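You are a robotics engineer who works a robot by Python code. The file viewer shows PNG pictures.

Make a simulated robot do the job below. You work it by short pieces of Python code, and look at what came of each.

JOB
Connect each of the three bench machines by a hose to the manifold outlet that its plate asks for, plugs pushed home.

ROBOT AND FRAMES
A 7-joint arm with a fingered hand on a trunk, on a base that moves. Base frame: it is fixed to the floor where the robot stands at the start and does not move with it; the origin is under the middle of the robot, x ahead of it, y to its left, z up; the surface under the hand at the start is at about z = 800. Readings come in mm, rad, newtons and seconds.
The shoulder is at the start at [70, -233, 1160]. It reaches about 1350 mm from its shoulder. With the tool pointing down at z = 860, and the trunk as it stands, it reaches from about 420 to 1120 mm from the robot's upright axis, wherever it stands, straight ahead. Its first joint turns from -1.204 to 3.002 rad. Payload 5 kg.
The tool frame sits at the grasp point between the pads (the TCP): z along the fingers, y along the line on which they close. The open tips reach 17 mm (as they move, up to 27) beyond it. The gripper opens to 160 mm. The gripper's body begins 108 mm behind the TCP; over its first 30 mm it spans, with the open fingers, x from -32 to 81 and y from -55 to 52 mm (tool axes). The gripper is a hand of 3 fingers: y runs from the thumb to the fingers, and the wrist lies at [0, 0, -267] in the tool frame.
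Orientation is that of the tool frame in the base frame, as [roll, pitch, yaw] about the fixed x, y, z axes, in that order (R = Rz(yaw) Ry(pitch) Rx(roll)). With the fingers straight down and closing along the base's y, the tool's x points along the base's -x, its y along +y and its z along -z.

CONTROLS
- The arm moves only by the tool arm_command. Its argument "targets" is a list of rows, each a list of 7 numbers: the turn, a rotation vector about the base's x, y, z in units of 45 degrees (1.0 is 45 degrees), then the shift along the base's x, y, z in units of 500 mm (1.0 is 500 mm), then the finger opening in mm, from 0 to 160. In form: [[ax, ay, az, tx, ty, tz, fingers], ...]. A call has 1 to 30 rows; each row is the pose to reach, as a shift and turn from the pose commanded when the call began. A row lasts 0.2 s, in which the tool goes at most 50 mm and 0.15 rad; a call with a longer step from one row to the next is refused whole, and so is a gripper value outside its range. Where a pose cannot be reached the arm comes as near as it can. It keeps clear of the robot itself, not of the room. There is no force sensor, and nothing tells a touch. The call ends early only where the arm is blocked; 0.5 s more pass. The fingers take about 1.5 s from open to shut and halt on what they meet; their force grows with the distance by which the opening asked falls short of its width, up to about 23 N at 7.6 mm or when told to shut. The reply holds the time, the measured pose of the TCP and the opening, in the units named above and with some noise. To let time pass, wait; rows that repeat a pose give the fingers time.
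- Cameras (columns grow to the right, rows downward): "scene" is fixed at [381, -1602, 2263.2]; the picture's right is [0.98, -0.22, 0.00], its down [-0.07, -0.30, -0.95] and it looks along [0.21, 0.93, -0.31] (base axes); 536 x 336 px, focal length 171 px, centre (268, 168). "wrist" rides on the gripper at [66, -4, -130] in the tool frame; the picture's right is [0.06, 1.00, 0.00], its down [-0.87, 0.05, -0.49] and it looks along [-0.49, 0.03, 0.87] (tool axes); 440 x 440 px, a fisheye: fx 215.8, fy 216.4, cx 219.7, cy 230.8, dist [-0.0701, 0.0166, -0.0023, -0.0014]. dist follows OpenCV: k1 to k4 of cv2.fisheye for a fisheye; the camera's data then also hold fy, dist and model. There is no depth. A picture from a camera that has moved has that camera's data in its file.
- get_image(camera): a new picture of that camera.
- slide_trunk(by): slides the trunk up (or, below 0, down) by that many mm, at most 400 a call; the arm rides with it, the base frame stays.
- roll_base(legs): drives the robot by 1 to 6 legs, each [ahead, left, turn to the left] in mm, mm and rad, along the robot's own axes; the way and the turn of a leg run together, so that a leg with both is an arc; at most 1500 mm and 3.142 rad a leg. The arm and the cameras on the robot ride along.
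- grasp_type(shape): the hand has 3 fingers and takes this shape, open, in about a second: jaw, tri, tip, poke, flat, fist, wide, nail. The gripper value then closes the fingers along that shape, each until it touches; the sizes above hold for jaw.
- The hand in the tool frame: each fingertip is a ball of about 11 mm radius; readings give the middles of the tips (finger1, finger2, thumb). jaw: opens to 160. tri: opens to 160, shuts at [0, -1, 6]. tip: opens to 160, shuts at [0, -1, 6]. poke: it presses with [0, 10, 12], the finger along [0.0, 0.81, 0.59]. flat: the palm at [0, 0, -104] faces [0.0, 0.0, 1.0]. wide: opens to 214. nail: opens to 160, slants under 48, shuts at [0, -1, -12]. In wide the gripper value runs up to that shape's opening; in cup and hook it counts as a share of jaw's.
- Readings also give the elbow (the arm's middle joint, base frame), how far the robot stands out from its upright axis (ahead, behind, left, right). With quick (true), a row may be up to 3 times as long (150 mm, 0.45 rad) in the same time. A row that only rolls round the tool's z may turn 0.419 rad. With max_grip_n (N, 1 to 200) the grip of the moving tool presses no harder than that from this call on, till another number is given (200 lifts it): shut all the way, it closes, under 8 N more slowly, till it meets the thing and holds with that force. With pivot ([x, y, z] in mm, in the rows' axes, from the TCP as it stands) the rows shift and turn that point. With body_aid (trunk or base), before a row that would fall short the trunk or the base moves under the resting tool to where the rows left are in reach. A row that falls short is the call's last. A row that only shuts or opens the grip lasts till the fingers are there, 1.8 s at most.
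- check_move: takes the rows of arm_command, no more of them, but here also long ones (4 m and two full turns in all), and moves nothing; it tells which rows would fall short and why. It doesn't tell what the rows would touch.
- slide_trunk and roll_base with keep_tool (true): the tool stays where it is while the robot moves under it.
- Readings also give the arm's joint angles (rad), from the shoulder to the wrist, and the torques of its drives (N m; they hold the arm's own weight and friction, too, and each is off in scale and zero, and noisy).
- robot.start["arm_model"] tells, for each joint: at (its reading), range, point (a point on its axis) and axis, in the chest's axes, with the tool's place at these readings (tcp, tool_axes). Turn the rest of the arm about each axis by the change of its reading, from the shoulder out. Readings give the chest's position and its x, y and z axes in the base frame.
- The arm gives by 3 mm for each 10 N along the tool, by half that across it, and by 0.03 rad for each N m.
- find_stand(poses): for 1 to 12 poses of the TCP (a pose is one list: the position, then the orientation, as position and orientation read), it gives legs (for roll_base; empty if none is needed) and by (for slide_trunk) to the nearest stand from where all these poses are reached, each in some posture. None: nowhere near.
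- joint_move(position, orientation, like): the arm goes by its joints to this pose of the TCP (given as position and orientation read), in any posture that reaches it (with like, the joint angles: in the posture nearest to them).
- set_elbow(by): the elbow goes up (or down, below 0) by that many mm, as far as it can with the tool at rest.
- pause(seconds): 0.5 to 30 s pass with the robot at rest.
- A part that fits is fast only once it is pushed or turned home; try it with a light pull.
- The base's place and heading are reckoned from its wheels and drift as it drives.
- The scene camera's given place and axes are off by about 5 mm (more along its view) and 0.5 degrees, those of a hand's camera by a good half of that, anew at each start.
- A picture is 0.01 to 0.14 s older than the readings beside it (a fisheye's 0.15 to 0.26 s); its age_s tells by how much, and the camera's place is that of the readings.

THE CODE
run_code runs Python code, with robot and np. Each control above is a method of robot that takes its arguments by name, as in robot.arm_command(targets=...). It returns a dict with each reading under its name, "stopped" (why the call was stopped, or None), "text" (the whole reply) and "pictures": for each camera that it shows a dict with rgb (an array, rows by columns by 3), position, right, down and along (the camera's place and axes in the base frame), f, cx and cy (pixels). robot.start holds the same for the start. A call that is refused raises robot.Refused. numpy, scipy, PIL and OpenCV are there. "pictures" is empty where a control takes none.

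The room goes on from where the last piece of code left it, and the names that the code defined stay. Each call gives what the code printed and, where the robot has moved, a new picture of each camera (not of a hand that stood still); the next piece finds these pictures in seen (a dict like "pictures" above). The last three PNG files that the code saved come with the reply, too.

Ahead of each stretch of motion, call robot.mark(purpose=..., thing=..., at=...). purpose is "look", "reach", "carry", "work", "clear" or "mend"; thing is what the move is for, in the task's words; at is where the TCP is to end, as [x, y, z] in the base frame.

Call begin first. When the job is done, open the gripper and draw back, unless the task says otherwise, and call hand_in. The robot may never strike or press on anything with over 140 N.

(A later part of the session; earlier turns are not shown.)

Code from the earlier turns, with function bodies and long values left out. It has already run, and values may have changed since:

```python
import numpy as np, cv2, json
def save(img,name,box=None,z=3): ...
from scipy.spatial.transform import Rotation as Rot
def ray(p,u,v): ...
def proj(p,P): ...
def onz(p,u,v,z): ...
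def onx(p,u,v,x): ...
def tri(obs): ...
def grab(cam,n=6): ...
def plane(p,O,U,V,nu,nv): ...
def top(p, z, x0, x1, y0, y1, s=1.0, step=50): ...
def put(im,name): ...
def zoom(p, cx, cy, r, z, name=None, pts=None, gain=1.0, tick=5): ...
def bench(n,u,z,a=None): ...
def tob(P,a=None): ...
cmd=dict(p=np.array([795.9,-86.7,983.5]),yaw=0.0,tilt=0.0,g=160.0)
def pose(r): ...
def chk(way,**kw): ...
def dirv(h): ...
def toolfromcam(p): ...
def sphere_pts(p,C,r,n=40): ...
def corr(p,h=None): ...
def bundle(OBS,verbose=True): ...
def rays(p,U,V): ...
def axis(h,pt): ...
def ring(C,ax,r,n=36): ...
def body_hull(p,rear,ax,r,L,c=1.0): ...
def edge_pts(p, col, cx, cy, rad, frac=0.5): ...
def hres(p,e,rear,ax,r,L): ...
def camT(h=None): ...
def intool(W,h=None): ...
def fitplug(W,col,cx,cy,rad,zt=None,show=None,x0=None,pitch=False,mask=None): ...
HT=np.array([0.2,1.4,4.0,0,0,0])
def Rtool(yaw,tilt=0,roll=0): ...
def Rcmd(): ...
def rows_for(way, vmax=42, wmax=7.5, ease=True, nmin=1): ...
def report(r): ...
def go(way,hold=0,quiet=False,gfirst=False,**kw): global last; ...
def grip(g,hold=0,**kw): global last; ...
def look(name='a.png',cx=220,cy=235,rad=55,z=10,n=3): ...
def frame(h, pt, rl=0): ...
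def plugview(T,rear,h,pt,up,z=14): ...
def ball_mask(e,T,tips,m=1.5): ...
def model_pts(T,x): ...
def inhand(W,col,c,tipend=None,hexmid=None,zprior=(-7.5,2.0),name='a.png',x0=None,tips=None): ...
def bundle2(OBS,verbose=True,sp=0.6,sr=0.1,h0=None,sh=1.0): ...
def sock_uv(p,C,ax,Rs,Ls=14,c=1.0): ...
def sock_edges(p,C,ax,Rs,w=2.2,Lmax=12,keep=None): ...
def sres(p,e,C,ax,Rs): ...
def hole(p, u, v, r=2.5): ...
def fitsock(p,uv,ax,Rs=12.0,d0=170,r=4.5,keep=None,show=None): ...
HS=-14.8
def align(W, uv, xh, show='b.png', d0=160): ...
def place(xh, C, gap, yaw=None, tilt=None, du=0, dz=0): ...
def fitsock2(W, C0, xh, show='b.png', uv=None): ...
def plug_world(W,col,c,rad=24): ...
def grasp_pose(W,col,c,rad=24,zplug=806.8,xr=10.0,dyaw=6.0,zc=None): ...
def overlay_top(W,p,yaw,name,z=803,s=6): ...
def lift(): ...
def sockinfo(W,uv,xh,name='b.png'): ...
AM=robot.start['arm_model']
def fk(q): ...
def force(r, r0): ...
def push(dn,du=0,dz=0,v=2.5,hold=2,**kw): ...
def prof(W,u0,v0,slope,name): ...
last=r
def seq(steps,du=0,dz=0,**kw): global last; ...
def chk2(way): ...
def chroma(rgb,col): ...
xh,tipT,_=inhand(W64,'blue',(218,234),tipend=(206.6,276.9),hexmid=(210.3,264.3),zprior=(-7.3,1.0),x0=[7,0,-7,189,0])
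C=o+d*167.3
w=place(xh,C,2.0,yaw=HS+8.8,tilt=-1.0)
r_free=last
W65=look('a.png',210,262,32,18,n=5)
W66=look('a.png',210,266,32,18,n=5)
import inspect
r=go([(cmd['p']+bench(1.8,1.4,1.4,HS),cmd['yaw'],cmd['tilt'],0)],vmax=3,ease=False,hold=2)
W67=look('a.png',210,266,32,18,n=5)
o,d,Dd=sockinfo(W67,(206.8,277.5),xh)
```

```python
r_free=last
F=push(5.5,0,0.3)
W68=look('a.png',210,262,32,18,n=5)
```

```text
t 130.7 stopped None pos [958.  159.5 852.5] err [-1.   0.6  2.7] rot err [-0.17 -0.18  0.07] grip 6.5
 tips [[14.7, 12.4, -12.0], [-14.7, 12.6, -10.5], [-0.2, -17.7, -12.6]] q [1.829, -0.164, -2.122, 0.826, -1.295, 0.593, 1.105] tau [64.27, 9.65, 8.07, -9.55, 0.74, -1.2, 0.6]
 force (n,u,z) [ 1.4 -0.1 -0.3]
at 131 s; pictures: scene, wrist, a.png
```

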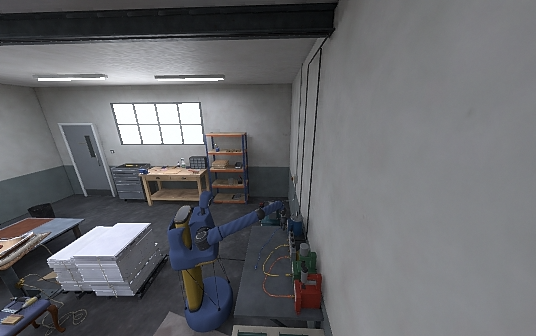

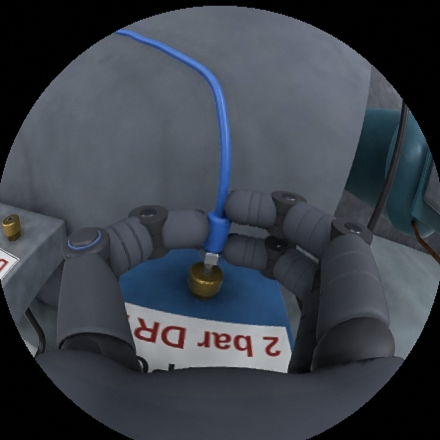

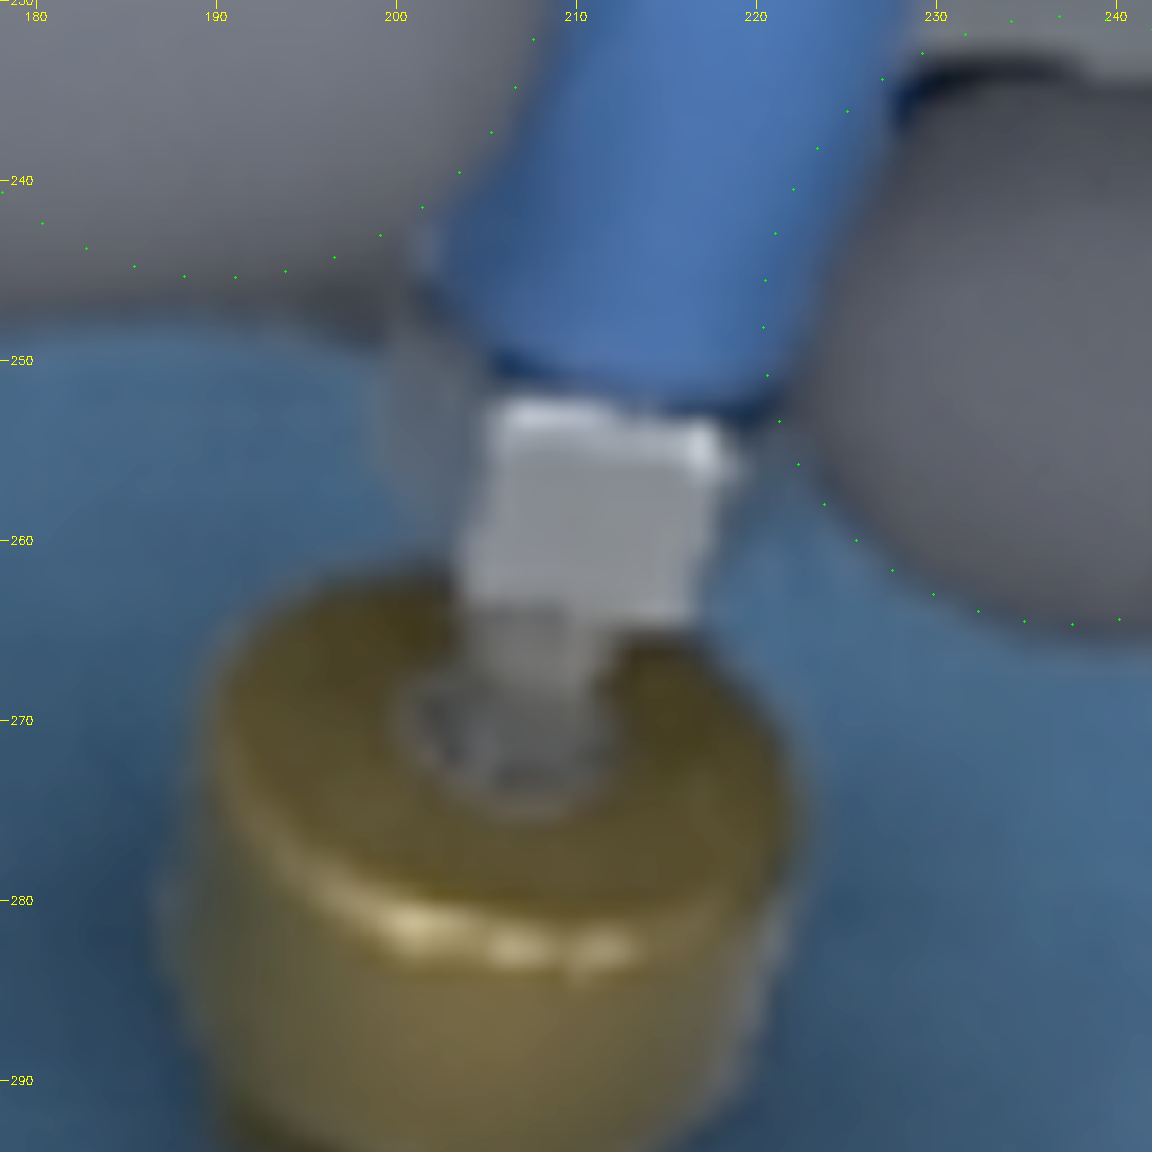

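```python
F=seq([1.5,3,5,8,11,14,16.5,19,19,19],max_grip_n=20)
W69=look('a.png',210,258,32,18,n=5)
```

```text
t 132.8 stopped None pos [969.7 156.7 851.1] err [-7.7  2.6  1.3] rot err [-0.05 -0.19  0.24] grip 5.2
 tips [[15.0, 12.2, -10.8], [-14.5, 13.6, -12.0], [-0.6, -16.4, -13.4]] q [1.815, -0.192, -2.154, 0.749, -1.3, 0.627, 1.054] tau [72.8, 22.43, 2.61, -23.83, 3.22, -4.88, 0.68]
 force (n,u,z) [18.4  2.   7.9]
at 133 s; pictures: scene, wrist, a.png
```

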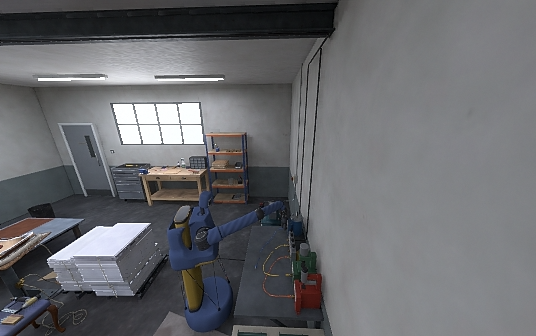

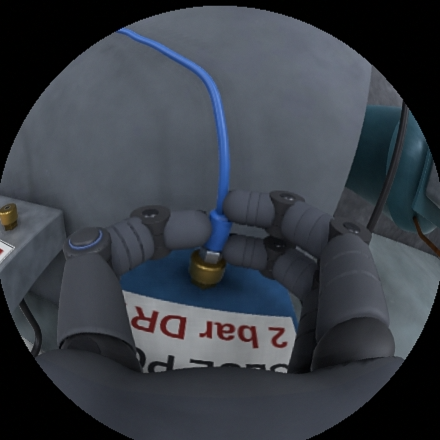

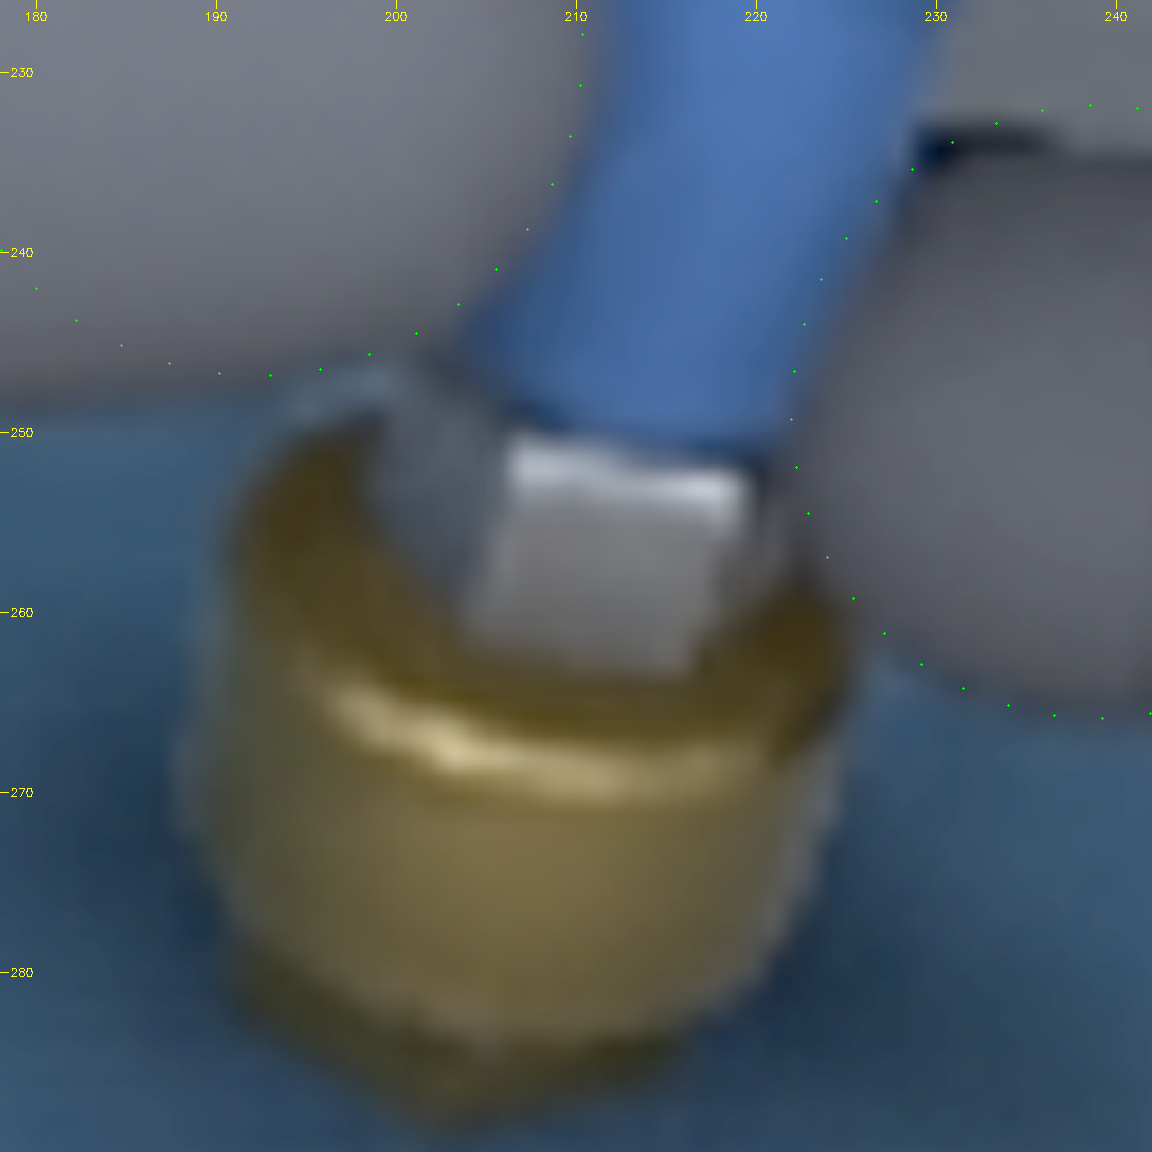

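```python
F=seq([2,2,-1,-5,-8.5,-11.5,-11.5,-11.5])
W70=look('a.png',210,258,32,18,n=5)
```

```text
t 134.6 stopped None pos [968.3 155.9 851.1] err [ 2.  -1.1  1.3] rot err [-0.1  -0.07  0.18] grip 4.5
 tips [[15.0, 11.4, -12.2], [-14.8, 13.1, -10.8], [0.1, -15.3, -14.0]] q [1.822, -0.18, -2.14, 0.778, -1.302, 0.613, 1.072] tau [59.77, 2.9, 8.91, -4.3, -0.64, 0.87, 0.68]
 force (n,u,z) [-7.9 -1.5 -3.3]
at 135 s; pictures: scene, wrist, a.png
```

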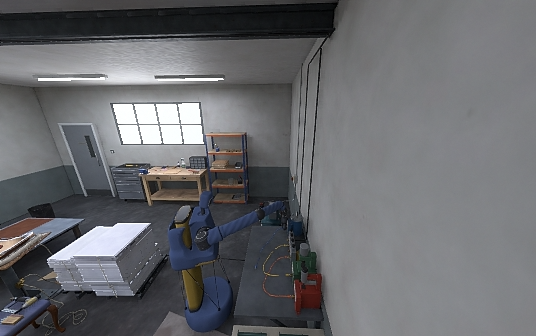

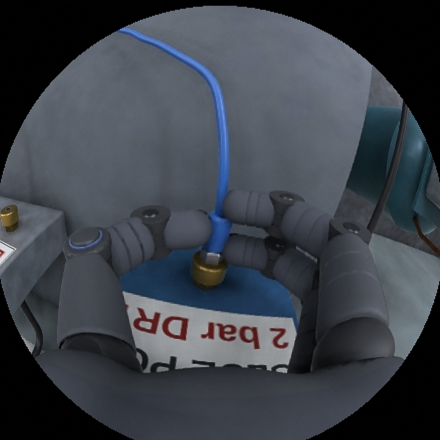

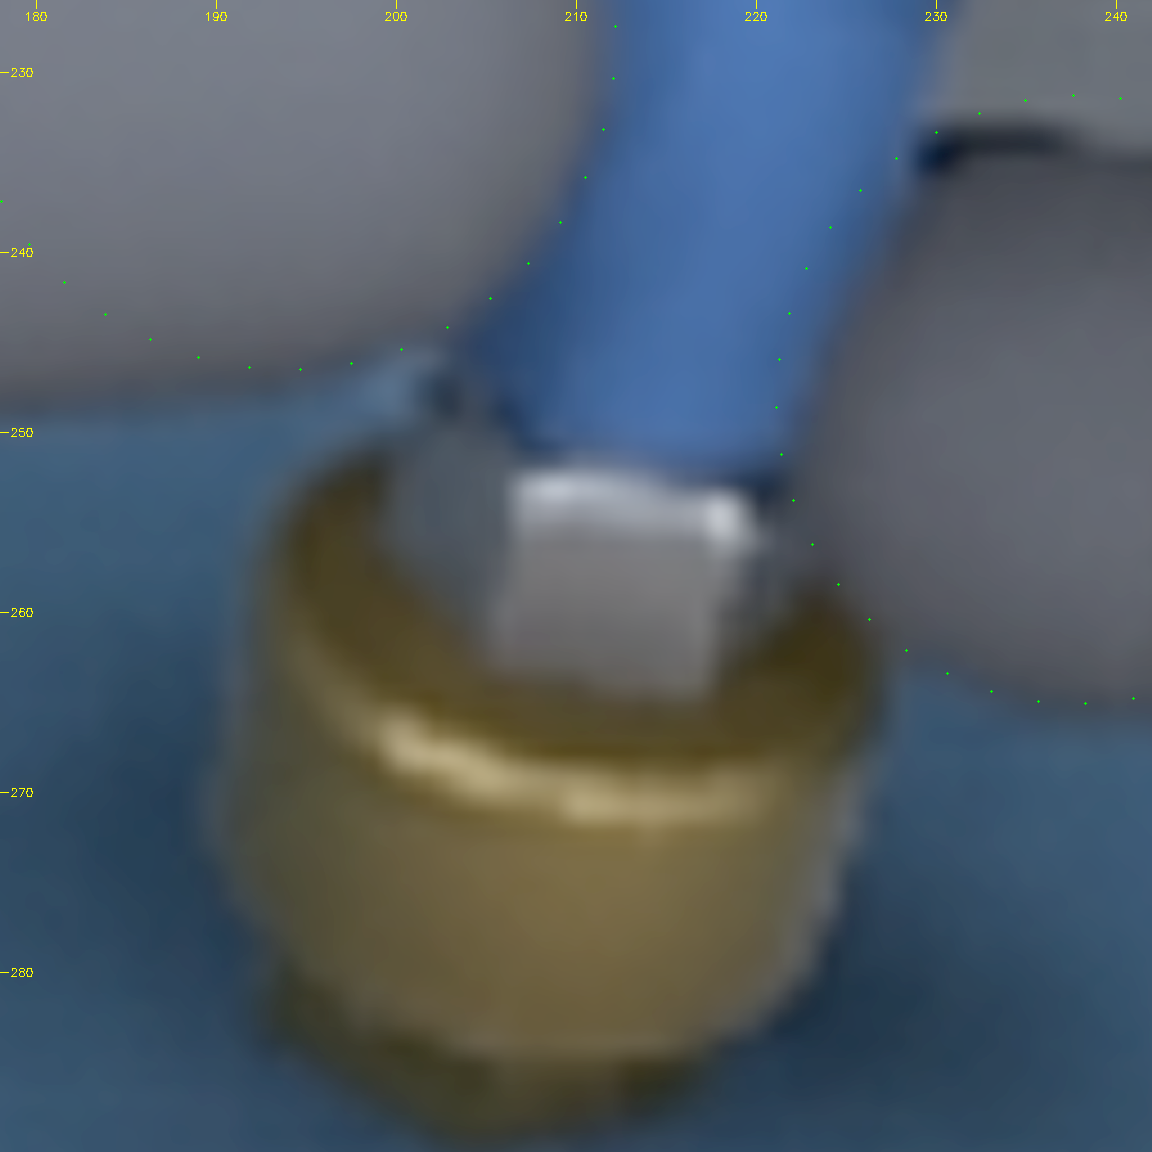

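```python
S=grab('scene',14)
put(top(S,805,400,1050,-800,400,1.15,100),'a.png')
put(zoom(S,258,265,22,24),'b.png')
```

```text
at 135 s; pictures: a.png, b.png
```

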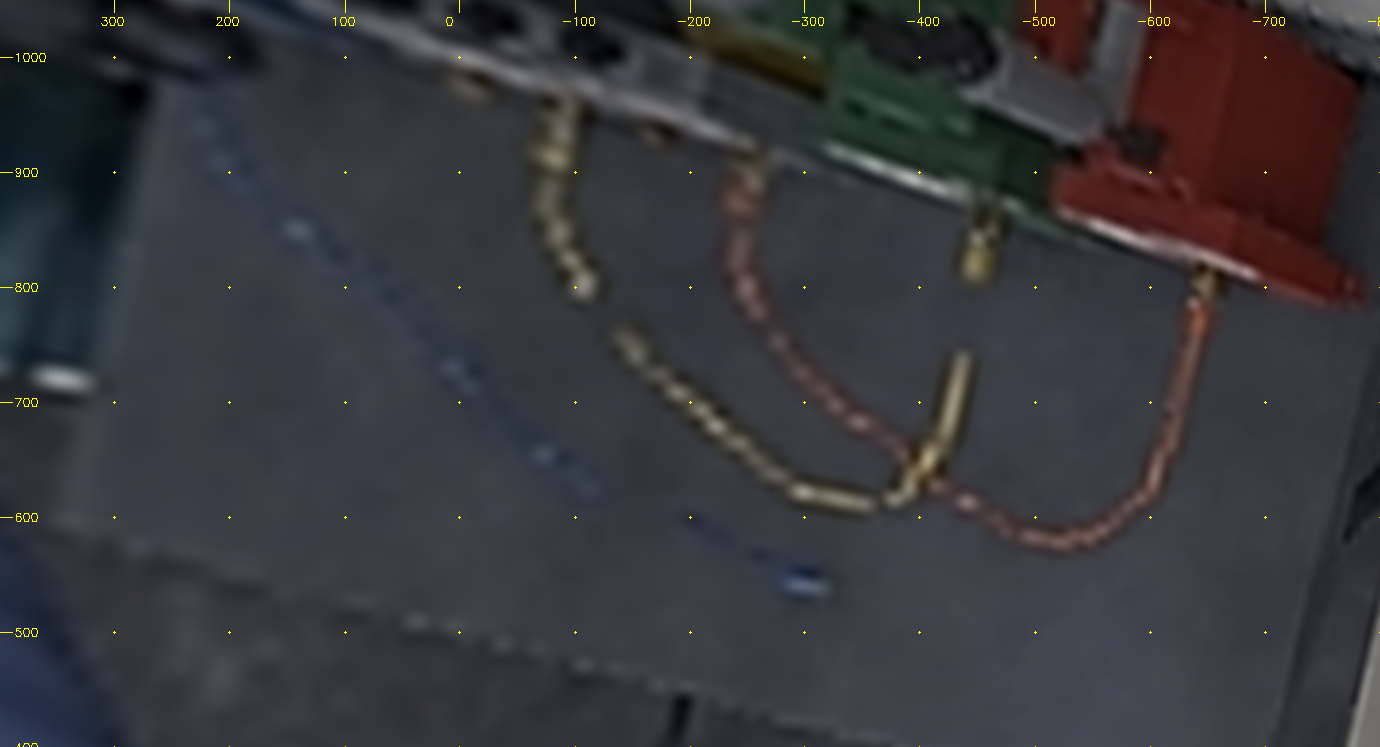

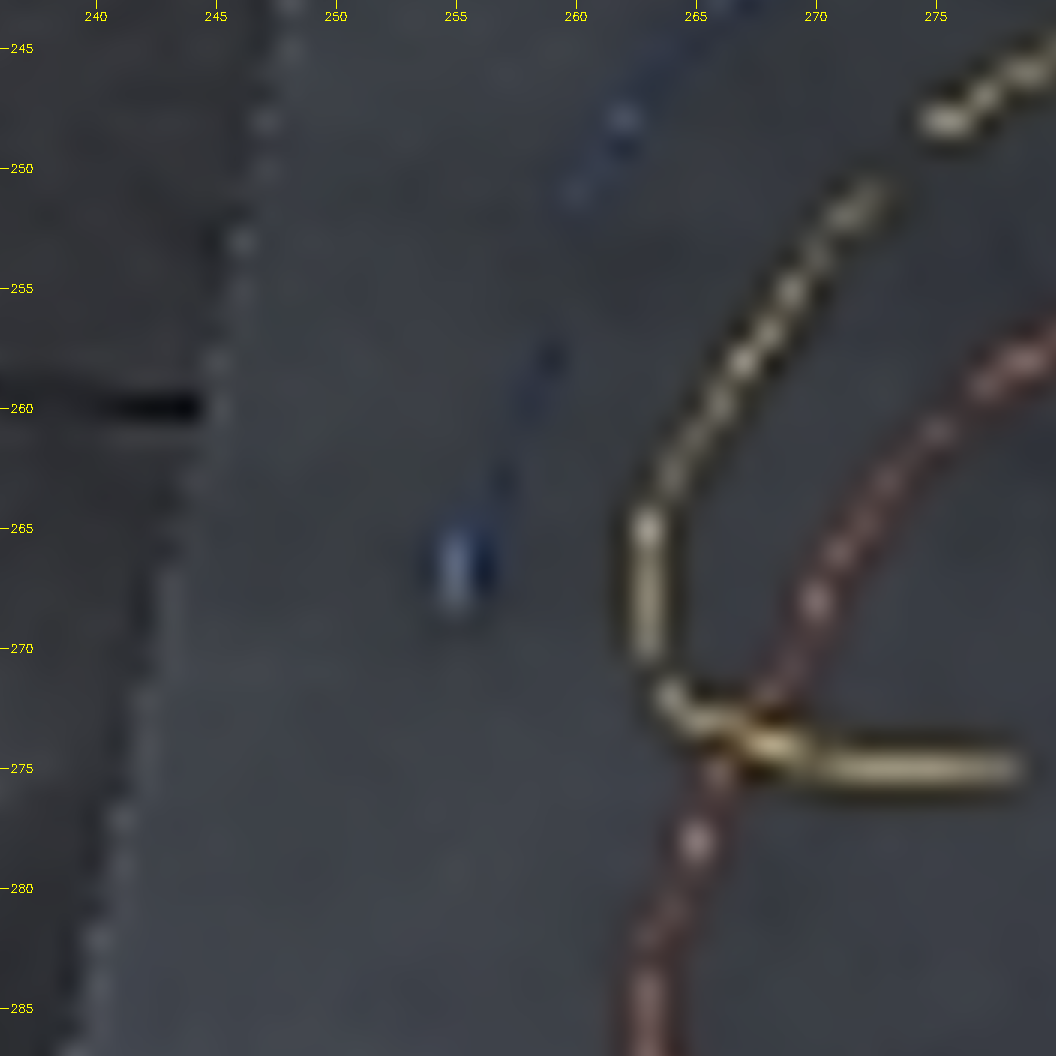

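```python
p_rel=cmd['p']+bench(3,0,0,HS)
up=p_rel+bench(-5,0,26,HS)
for yaw in (-104,-110,-116):
    way=[(up,cmd['yaw'],0,30),(np.array([860,120,905.]),-20,0,30),(np.array([700,-80,905.]),-62,0,25),(np.array([560,-260,880.]),yaw+5,0,25),(np.array([541,-292,842.]),yaw,0,25),(np.array([541,-292,795.]),yaw,0,25)]
    print(yaw); chk2(way)
```

```text
-104
would fall short: row 4, 5, 6 (row 4: joint 5, 7 at its end (1 is at the shoulder); short by 40.0 mm and 0.105 rad; the last pose is in reach with the trunk moved by 150.0 mm; with body_aid the robot looks for a place from which the rows are in reach)
fingertips at the last pose, as now bent (base frame): [[554.0, -281.0, 808.0], [549.0, -310.0, 808.0], [525.0, -289.0, 811.0]]
-110
would fall short: row 4, 5, 6 (row 4: joint 5, 7 at its end (1 is at the shoulder); short by 65.0 mm and 0.209 rad; another posture of the arm reaches the last pose; with body_aid the robot looks for a place from which the rows are in reach)
fingertips at the last pose, as now bent (base frame): [[555.0, -282.0, 808.0], [547.0, -311.0, 808.0], [526.0, -288.0, 811.0]]
-116
would fall short: row 4, 5, 6 (row 4: joint 5, 7 at its end (1 is at the shoulder); short by 88.0 mm and 0.332 rad; another posture of the arm reaches the last pose; with body_aid the robot looks for a place from which the rows are in reach)
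fingertips at the last pose, as now bent (base frame): [[556.0, -284.0, 808.0], [545.0, -312.0, 808.0], [526.0, -286.0, 811.0]]
at 135 s; pictures: scene, wrist
```

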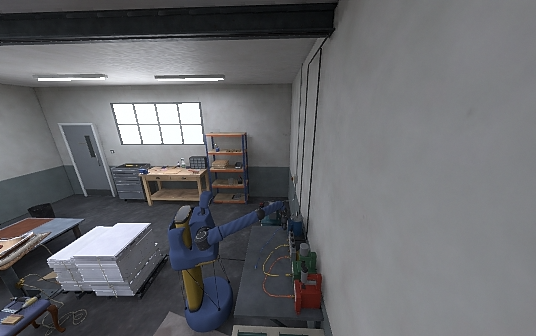

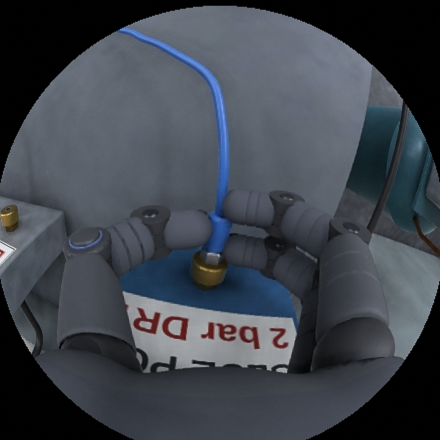

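```python
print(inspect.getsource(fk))
import json
am=robot.start['arm_model']; print(json.dumps(am,default=lambda o:np.round(o,3).tolist()))
print(last['joint angles'],last['chest position'] if 'chest position' in last else [k for k in last])
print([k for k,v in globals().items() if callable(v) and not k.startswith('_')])
```

```text
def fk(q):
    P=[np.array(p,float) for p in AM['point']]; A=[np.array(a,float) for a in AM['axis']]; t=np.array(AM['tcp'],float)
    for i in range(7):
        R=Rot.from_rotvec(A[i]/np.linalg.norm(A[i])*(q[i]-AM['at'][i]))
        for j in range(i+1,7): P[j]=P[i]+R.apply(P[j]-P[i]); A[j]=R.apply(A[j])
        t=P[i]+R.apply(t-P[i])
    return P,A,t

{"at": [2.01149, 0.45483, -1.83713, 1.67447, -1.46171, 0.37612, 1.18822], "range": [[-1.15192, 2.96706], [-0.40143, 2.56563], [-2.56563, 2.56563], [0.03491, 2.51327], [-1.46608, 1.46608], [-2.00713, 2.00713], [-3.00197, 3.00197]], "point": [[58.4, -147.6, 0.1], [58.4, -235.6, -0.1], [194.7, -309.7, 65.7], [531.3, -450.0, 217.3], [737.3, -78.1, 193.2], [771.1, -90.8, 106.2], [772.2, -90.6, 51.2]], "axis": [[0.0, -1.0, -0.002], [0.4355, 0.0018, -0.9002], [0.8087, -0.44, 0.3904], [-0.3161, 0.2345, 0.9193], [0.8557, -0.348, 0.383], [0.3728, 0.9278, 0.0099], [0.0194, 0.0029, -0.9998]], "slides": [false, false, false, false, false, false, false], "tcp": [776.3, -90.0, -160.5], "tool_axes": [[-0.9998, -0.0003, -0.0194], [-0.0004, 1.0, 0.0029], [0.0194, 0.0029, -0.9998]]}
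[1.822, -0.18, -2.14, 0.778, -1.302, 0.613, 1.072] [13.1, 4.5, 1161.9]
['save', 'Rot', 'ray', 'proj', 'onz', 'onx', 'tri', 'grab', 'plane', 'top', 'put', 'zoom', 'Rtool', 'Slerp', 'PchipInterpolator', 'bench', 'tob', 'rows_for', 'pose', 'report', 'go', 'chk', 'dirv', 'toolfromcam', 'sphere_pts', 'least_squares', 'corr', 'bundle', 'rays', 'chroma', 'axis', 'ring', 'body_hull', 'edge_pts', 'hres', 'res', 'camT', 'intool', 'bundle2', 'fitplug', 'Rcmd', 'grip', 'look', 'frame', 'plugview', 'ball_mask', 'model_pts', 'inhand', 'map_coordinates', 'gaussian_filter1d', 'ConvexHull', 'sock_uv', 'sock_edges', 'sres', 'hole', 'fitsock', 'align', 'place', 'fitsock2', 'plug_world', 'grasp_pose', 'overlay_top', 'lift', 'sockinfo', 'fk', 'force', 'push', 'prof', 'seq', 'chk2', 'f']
at 135 s; pictures: none, as the robot has not moved
```

```python
RG=np.array(AM['range']); TA=np.array(AM['tool_axes']).T
def fk2(q):
    P=[np.array(p,float) for p in AM['point']]; A=[np.array(a,float) for a in AM['axis']]; t=np.array(AM['tcp'],float); M=Rot.from_matrix(TA)
    for i in range(7):
        R=Rot.from_rotvec(A[i]/np.linalg.norm(A[i])*(q[i]-AM['at'][i]))
        for j in range(i+1,7): P[j]=P[i]+R.apply(P[j]-P[i]); A[j]=R.apply(A[j])
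        t=P[i]+R.apply(t-P[i]); M=R*M
    return t,M,P
CH=np.array([13.1,4.5,1161.9]); CR=Rot.from_matrix(np.array(last['chest axes']).T)
t,M,P=fk2(last['joint angles']); print(CH+CR.apply(t),last['position'],((CR*M)*Rcmd().inv()).as_rotvec())
from scipy.optimize import minimize
def best(p,yaw,dz=0,dxy=(0,0),q0=None):
    ch=CH+[dxy[0],dxy[1],dz]; pt=CR.inv().apply(np.array(p,float)-ch); Rt=CR.inv()*Rtool(yaw,0,0)
    def eq(x):
        t,M,_=fk2(x[:7]); return np.r_[(t-pt)/500,(M*Rt.inv()).as_rotvec()]
    s=minimize(lambda x:-x[7],np.r_[q0 if q0 is not None else [1.5,0.4,-1.8,2.0,-1.4,0.3,2.8],0],method='SLSQP',constraints=[dict(type='eq',fun=eq),dict(type='ineq',fun=lambda x:np.r_[x[:7]-RG[:,0],RG[:,1]-x[:7]]-x[7])],options=dict(maxiter=60,ftol=1e-5))
    return s.x[7].round(3),s.x[:7].round(2).tolist(),np.abs(eq(s.x)).max().round(3)
for dz in (0,100,200,300):
    for yaw in (-104,-116):
        print(dz,yaw,best([541,-292,800],yaw,dz))
```

```text
[958.4650408  153.71421064 860.87690492] [968.3, 155.9, 851.1] [-0.00068704 -0.01043979  0.0018724 ]
0 -104 (np.float64(-0.121), [1.54, 1.03, -1.53, 2.33, -1.59, -0.0, 3.12], np.float64(0.0))
0 -116 (np.float64(-0.328), [1.26, 0.99, -1.18, 2.33, -1.78, -0.03, 3.33], np.float64(0.0))
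100 -104 (np.float64(-0.055), [1.33, 1.01, -1.53, 2.26, -1.52, -0.2, 3.06], np.float64(0.0))
100 -116 (np.float64(-0.258), [1.05, 0.98, -1.16, 2.26, -1.72, -0.24, 3.26], np.float64(0.0))
200 -104 (np.float64(0.053), [1.17, 0.99, -1.56, 2.16, -1.41, -0.36, 2.95], np.float64(0.0))
200 -116 (np.float64(-0.14), [0.9, 0.96, -1.19, 2.14, -1.61, -0.42, 3.14], np.float64(0.0))
300 -104 (np.float64(0.193), [1.03, 0.95, -1.58, 2.02, -1.27, -0.47, 2.81], np.float64(0.0))
300 -116 (np.float64(0.02), [0.78, 0.93, -1.24, 2.0, -1.45, -0.54, 2.98], np.float64(0.0))
at 135 s; pictures: none, as the robot has not moved
```

```python
back=bench(815,385,905,HS) if False else None
back=up+bench(-70,-10,25,HS); print(back)
for dz in (250,320,380):
  for yaw in (-110,-117):
    D=np.array([0,0,dz])
    way=[(up,cmd['yaw'],0,30),(back,-10,0,30),(np.array([720,-60,1020.])-D,-58,0,25),(np.array([560,-260,880.])-D,yaw+5,0,25),(np.array([541,-292,842.])-D,yaw,0,25),(np.array([541,-292,795.])-D,yaw,0,25),
         (np.array([541,-292,860.])-D,yaw,0,25),(np.array([700,-200,860.])-D,-50,0,25),(bench(900,25,850,HS)-D,-5,0,25)]
    print(dz,yaw); chk2(way)
```

```text
[894.1347241  165.73960897 900.7750087 ]
250 -110
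would fall short: row 4, 5, 7 (row 4: joint 5, 7 at its end (1 is at the shoulder); short by 11.0 mm and 0.035 rad; another posture of the arm reaches the last pose; with body_aid the robot looks for a place from which the rows are in reach)
fingertips at the last pose, as now bent (base frame): [[861.0, -194.0, 613.0], [891.0, -195.0, 613.0], [874.0, -221.0, 616.0]]
250 -117
would fall short: row 4, 5, 6, 7, 8 (row 4: joint 5, 7 at its end (1 is at the shoulder); short by 62.0 mm and 0.209 rad; another posture of the arm reaches the last pose; with body_aid the robot looks for a place from which the rows are in reach)
fingertips at the last pose, as now bent (base frame): [[861.0, -194.0, 613.0], [891.0, -195.0, 613.0], [874.0, -221.0, 616.0]]
320 -110
every row is in reach
fingertips at the last pose, as now bent (base frame): [[861.0, -194.0, 543.0], [891.0, -195.0, 543.0], [874.0, -221.0, 546.0]]
320 -117
would fall short: row 4, 5, 7 (row 4: joint 5, 7 at its end (1 is at the shoulder); short by 28.0 mm and 0.105 rad; another posture of the arm reaches the last pose; with body_aid the robot looks for a place from which the rows are in reach)
fingertips at the last pose, as now bent (base frame): [[861.0, -194.0, 543.0], [891.0, -195.0, 543.0], [874.0, -221.0, 546.0]]
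380 -110
every row is in reach
fingertips at the last pose, as now bent (base frame): [[861.0, -194.0, 483.0], [891.0, -195.0, 483.0], [874.0, -221.0, 486.0]]
380 -117
every row is in reach
fingertips at the last pose, as now bent (base frame): [[861.0, -194.0, 483.0], [891.0, -195.0, 483.0], [874.0, -221.0, 486.0]]
at 135 s; pictures: scene, wrist
```

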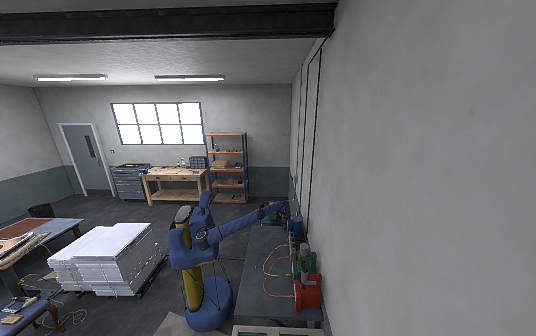

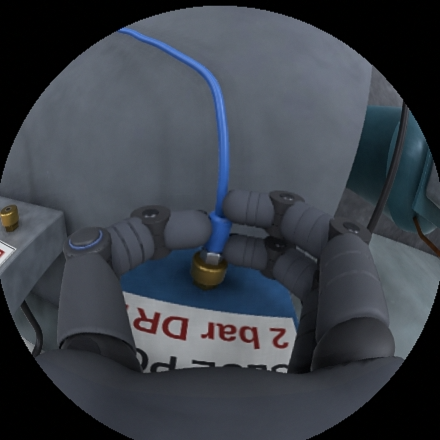

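```python
robot.mark(purpose='clear',thing='blue hose plug in the blue machine',at=[float(v) for v in back])
go([(p_rel,cmd['yaw'],cmd['tilt'],30)],nmin=1,hold=1,max_grip_n=200)
go([(up,cmd['yaw'],0,30),(back,-10,0,30)],vmax=22)
W71=grab('wrist',3); put(zoom(W71,215,300,70,8),'a.png')
```

```text
t 135.5 stopped None pos [967.9 155.5 851.3] err [-1.3 -0.7  1.5] rot err [-0.02  0.09  0.24] grip 26.4
 tips [[15.2, 25.2, -11.8], [-14.9, 25.2, -12.6], [0.0, -27.5, -13.2]] q [1.82, -0.182, -2.142, 0.771, -1.304, 0.618, 1.066] tau [64.25, 8.09, 7.2, -9.94, 0.47, -0.85, 0.56]
t 137.3 stopped None pos [890.7 166.5 902. ] err [-3.4  0.8  1.2] rot err [-0.05 -0.11  0.23] grip 30.1
 tips [[14.7, 26.7, -11.6], [-14.9, 25.2, -12.6], [0.1, -27.1, -12.4]] q [1.937, -0.058, -2.03, 1.148, -1.271, 0.515, 1.374] tau [60.85, 9.43, 10.2, -9.4, 0.63, -0.97, 0.66]
at 137 s; pictures: scene, wrist, a.png
```

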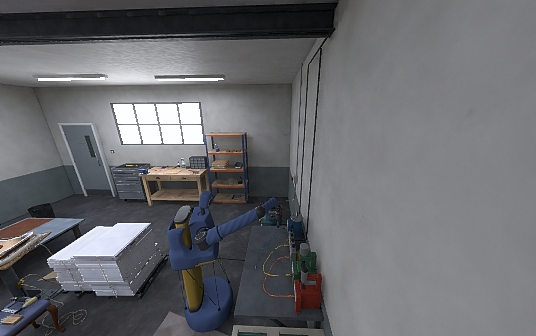

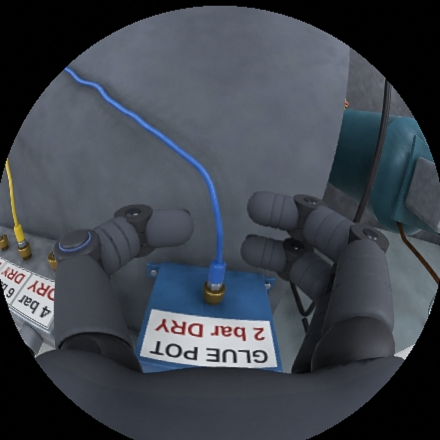

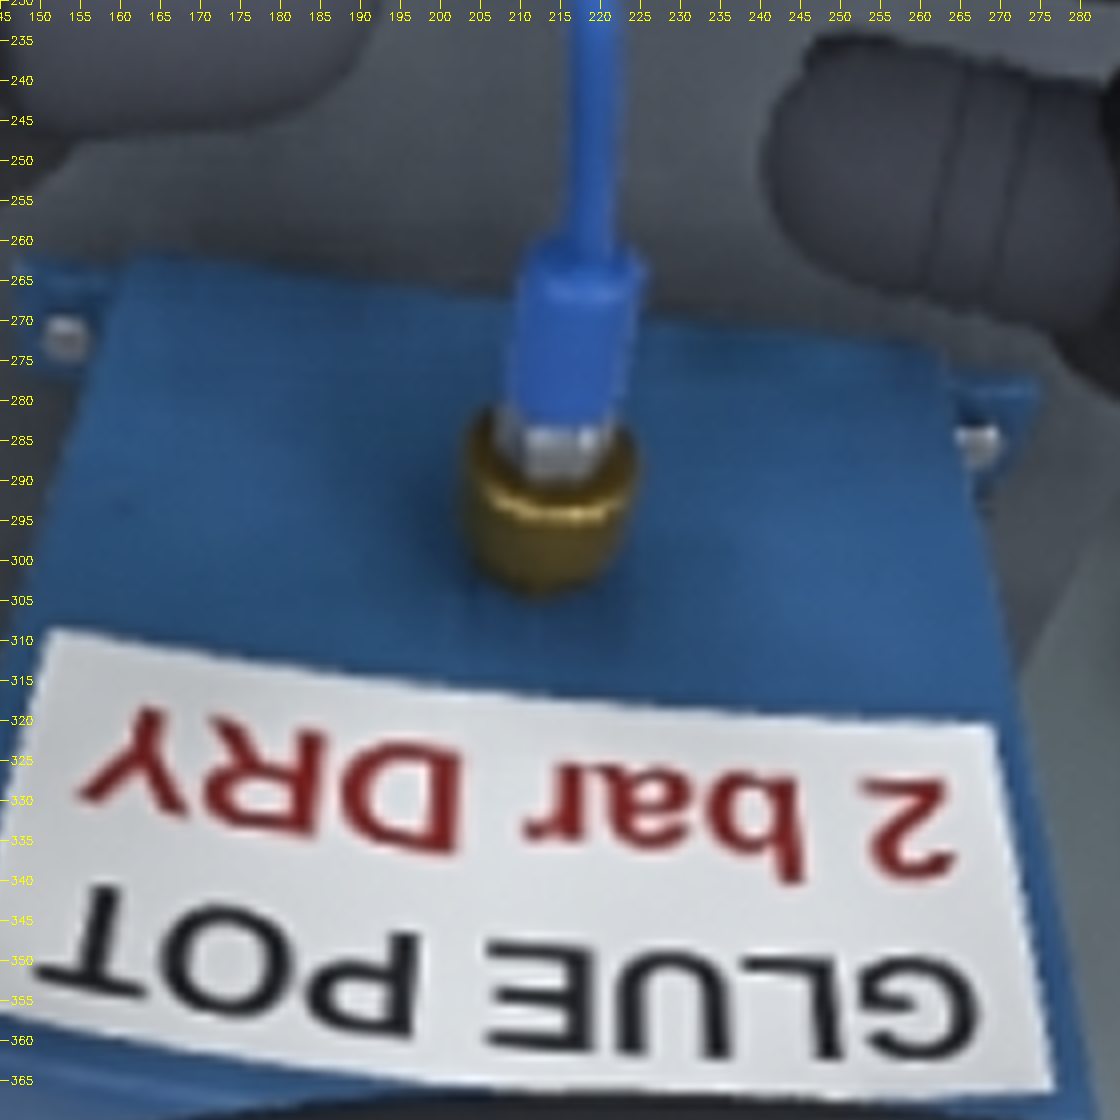

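```python
robot.mark(purpose='reach',thing='free plug of the blue hose',at=[541.,-292.,796.])
r=robot.slide_trunk(by=370,keep_tool=True); last=r
print(r['text'])
for yaw in (-110,-117):
    way=[(np.array([720,-60,905.]),-58,0,25),(np.array([565,-255,880.]),yaw+6,0,25),(np.array([541,-292,842.]),yaw,0,25),(np.array([541,-292,795.]),yaw,0,25)]
    chk2(way)
```

```text
time_s: 143.4
position: [891.1, 166.0, 900.6]
orientation: [-3.141, 0.001, 2.971]
grip_width: 30.1
shape: nail
fingertips: [[14.7, 26.7, -11.6], [-14.9, 25.2, -12.6], [0.1, -27.1, -12.4]]
joint angles: [1.506, -0.15, -2.218, 0.922, -0.993, 0.304, 1.358]
joint torques: [61.87, 0.24, 8.29, -5.71, 0.59, -0.91, 0.74]
elbow: [616.9, -121.1, 1475.5]
trunk travel left (down, up): [-920.0, 20.0]
robot x, y, heading: [0.9, 0.6, -0.001]
stands out: [949.0, 280.0, 281.0, 306.0]
chest position: [17.3, 7.0, 1531.9]
chest axes: [[0.9999, 0.0, -0.0107], [0.0, 1.0, -0.0043], [0.0107, 0.0043, 0.9999]]
every row is in reach
fingertips at the last pose, as now bent (base frame): [[568.0, -287.0, 807.0], [557.0, -315.0, 808.0], [513.0, -283.0, 809.0]]
every row is in reach
fingertips at the last pose, as now bent (base frame): [[568.0, -290.0, 807.0], [554.0, -317.0, 808.0], [514.0, -280.0, 809.0]]
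at 143 s; pictures: scene, wrist
```

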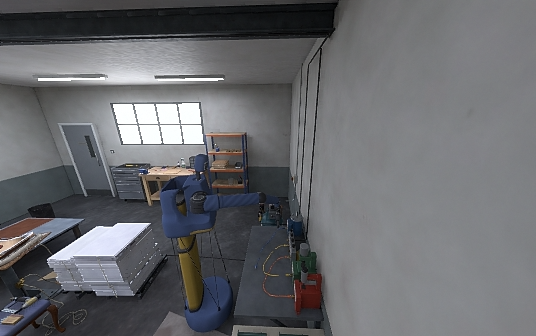

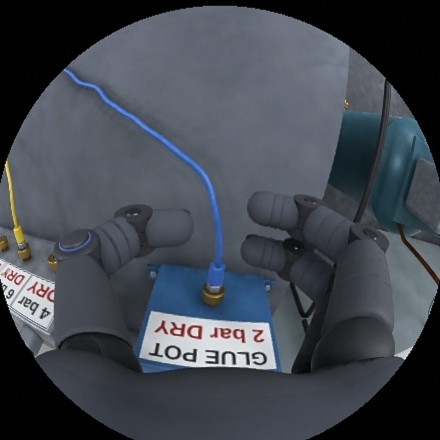

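```python
way=[(np.array([720,-60,905.]),-58,0,25),(np.array([567,-253,878.]),-104,0,25),(np.array([543,-291,842.]),-110,0,25)]
go(way,vmax=44,wmax=7.5,hold=2)
W72=look('a.png',220,215,70,9)
```

```text
t 147.7 stopped None pos [ 538.5 -292.5  841.9] err [-4.5 -1.5 -0.1] rot err [-0.08  0.12  0.19] grip 24.5
 tips [[14.3, 23.2, -11.6], [-15.7, 23.3, -12.2], [0.5, -24.0, -13.6]] q [1.307, 0.899, -2.032, 2.018, -1.011, -0.431, 2.95] tau [37.7, 10.54, 9.2, 10.81, 0.54, -0.78, 0.64]
Traceback (most recent call last):
  File "code107", line 3, in <module>
    W72=look('a.png',220,215,70,9)
  File "code28", line 47, in look
    pts=np.vstack([sphere_pts(intool(W,HT),np.array(t),11) for t in last['fingertips']])
                              ~~~~~~^^^^^^
  File "code16", line 7, in intool
    p=camT(h); p['rgb']=W['rgb']; return p
  File "code16", line 4, in camT
    p=dict(W5); p['position']=CP.copy(); p['right'],p['down'],p['along']=CR
                                         ^^^^^^^^^^^^^^^^^^^^^^^^^^^^^^^
TypeError: Single rotation is not subscriptable.
at 148 s; pictures: scene, wrist
```

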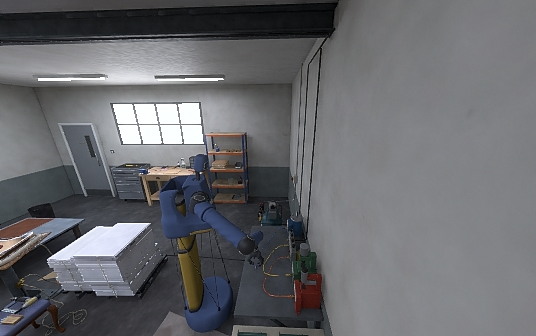

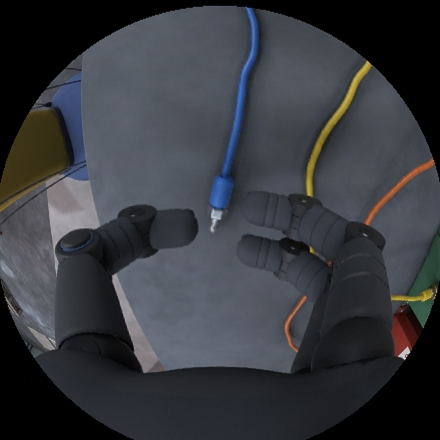

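```python
import linecache
CR=np.array([[0.0612,0.9981,0],[-0.8698,0.0533,-0.4905],[-0.4896,0.030,0.8714]]);CR=Rot.from_matrix(CR).as_matrix()
W72=look('a.png',220,205,60,9,n=5)
gp,gy=grasp_pose(W72,'blue',(222,192),xr=8.3,dyaw=8.0)
overlay_top(W72,gp,gy,'b.png')
chk2([(gp+[0,0,18],gy,0,25),(gp,gy,0,25),(gp+[0,0,22],gy,0,25)])
```

```text
rear [18.97  2.72 36.57] dir [188.7   0. ] r,L 7.5 24.2 res 0.13 85
 measured z of plug 805.6 tool [ 538.7 -291.6  842.2] err [-4.3 -0.6  0.2]
rear [19.15  2.66 35.42] dir [188.8   0. ] r,L 7.49 23.83 res 0.12 85
 heading -118.8 grasp [ 549.5 -281.8  796.9] -110.8
every row is in reach
fingertips at the last pose, as now bent (base frame): [[573.0, -276.0, 832.0], [563.0, -304.0, 832.0], [524.0, -273.0, 834.0]]
at 148 s; pictures: scene, wrist, a.png, b.png
```

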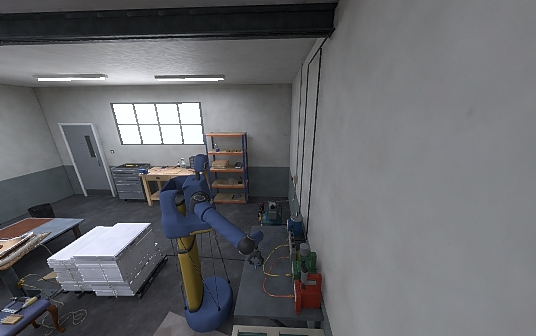

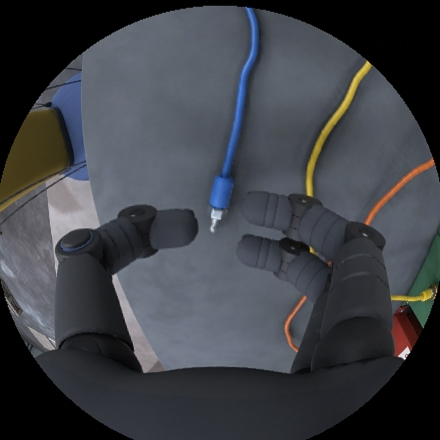

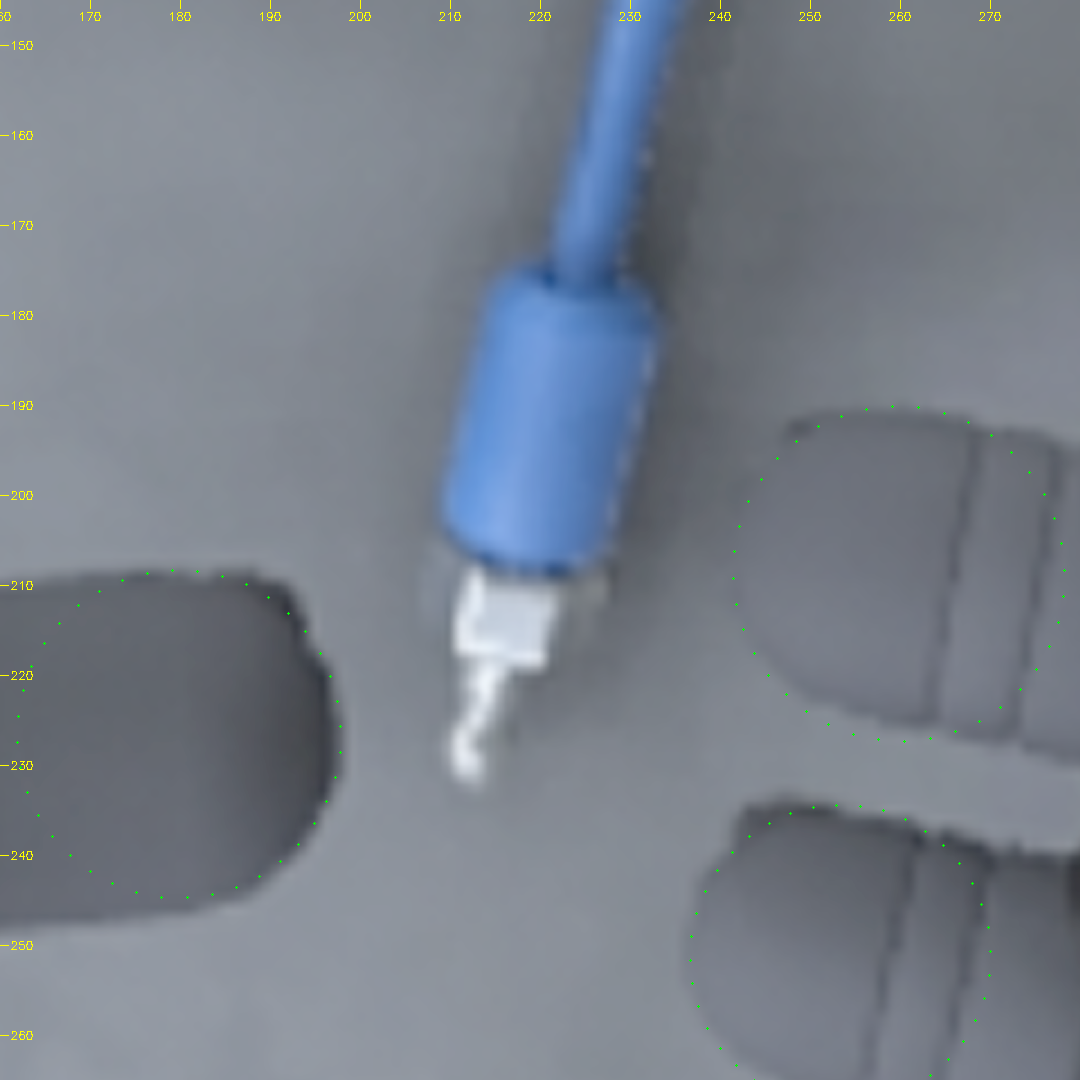

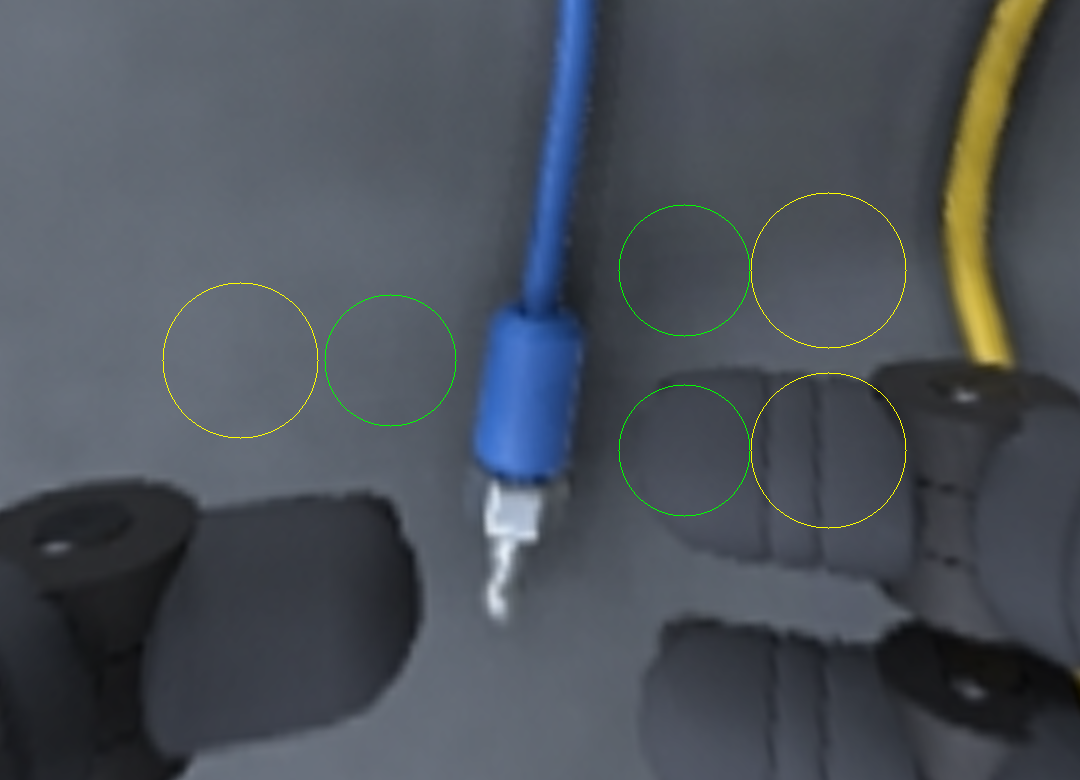

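```python
gp[2]=796.2
robot.mark(purpose='reach',thing='free plug of the blue hose',at=[float(v) for v in gp])
go([(gp+[0,0,18],gy,0,25),(gp,gy,0,25)],vmax=13,hold=2)
W73=look('a.png',218,240,48,11,n=4)
x,a=plug_world(W73,'blue',(218,232),30)
```

```text
t 149.6 stopped None pos [ 547.4 -281.4  798.8] err [-2.1  0.4  2.6] rot err [-0.17  0.03 -0.03] grip 24.8
 tips [[15.4, 22.2, -11.9], [-15.7, 23.3, -12.2], [0.5, -24.0, -13.6]] q [1.255, 0.848, -2.039, 1.937, -0.958, -0.442, 2.936] tau [38.45, 12.05, 8.56, 10.86, 0.65, -0.84, 0.69]
rear [ 3.27 -2.09 -7.66] dir [187.4   0. ] r,L 7.5 24.2 res 0.15 85
 measured z of plug 806.5 tool [ 546.3 -280.7  798.8] err [-3.2  1.1  2.6]
at 150 s; pictures: scene, wrist, a.png
```

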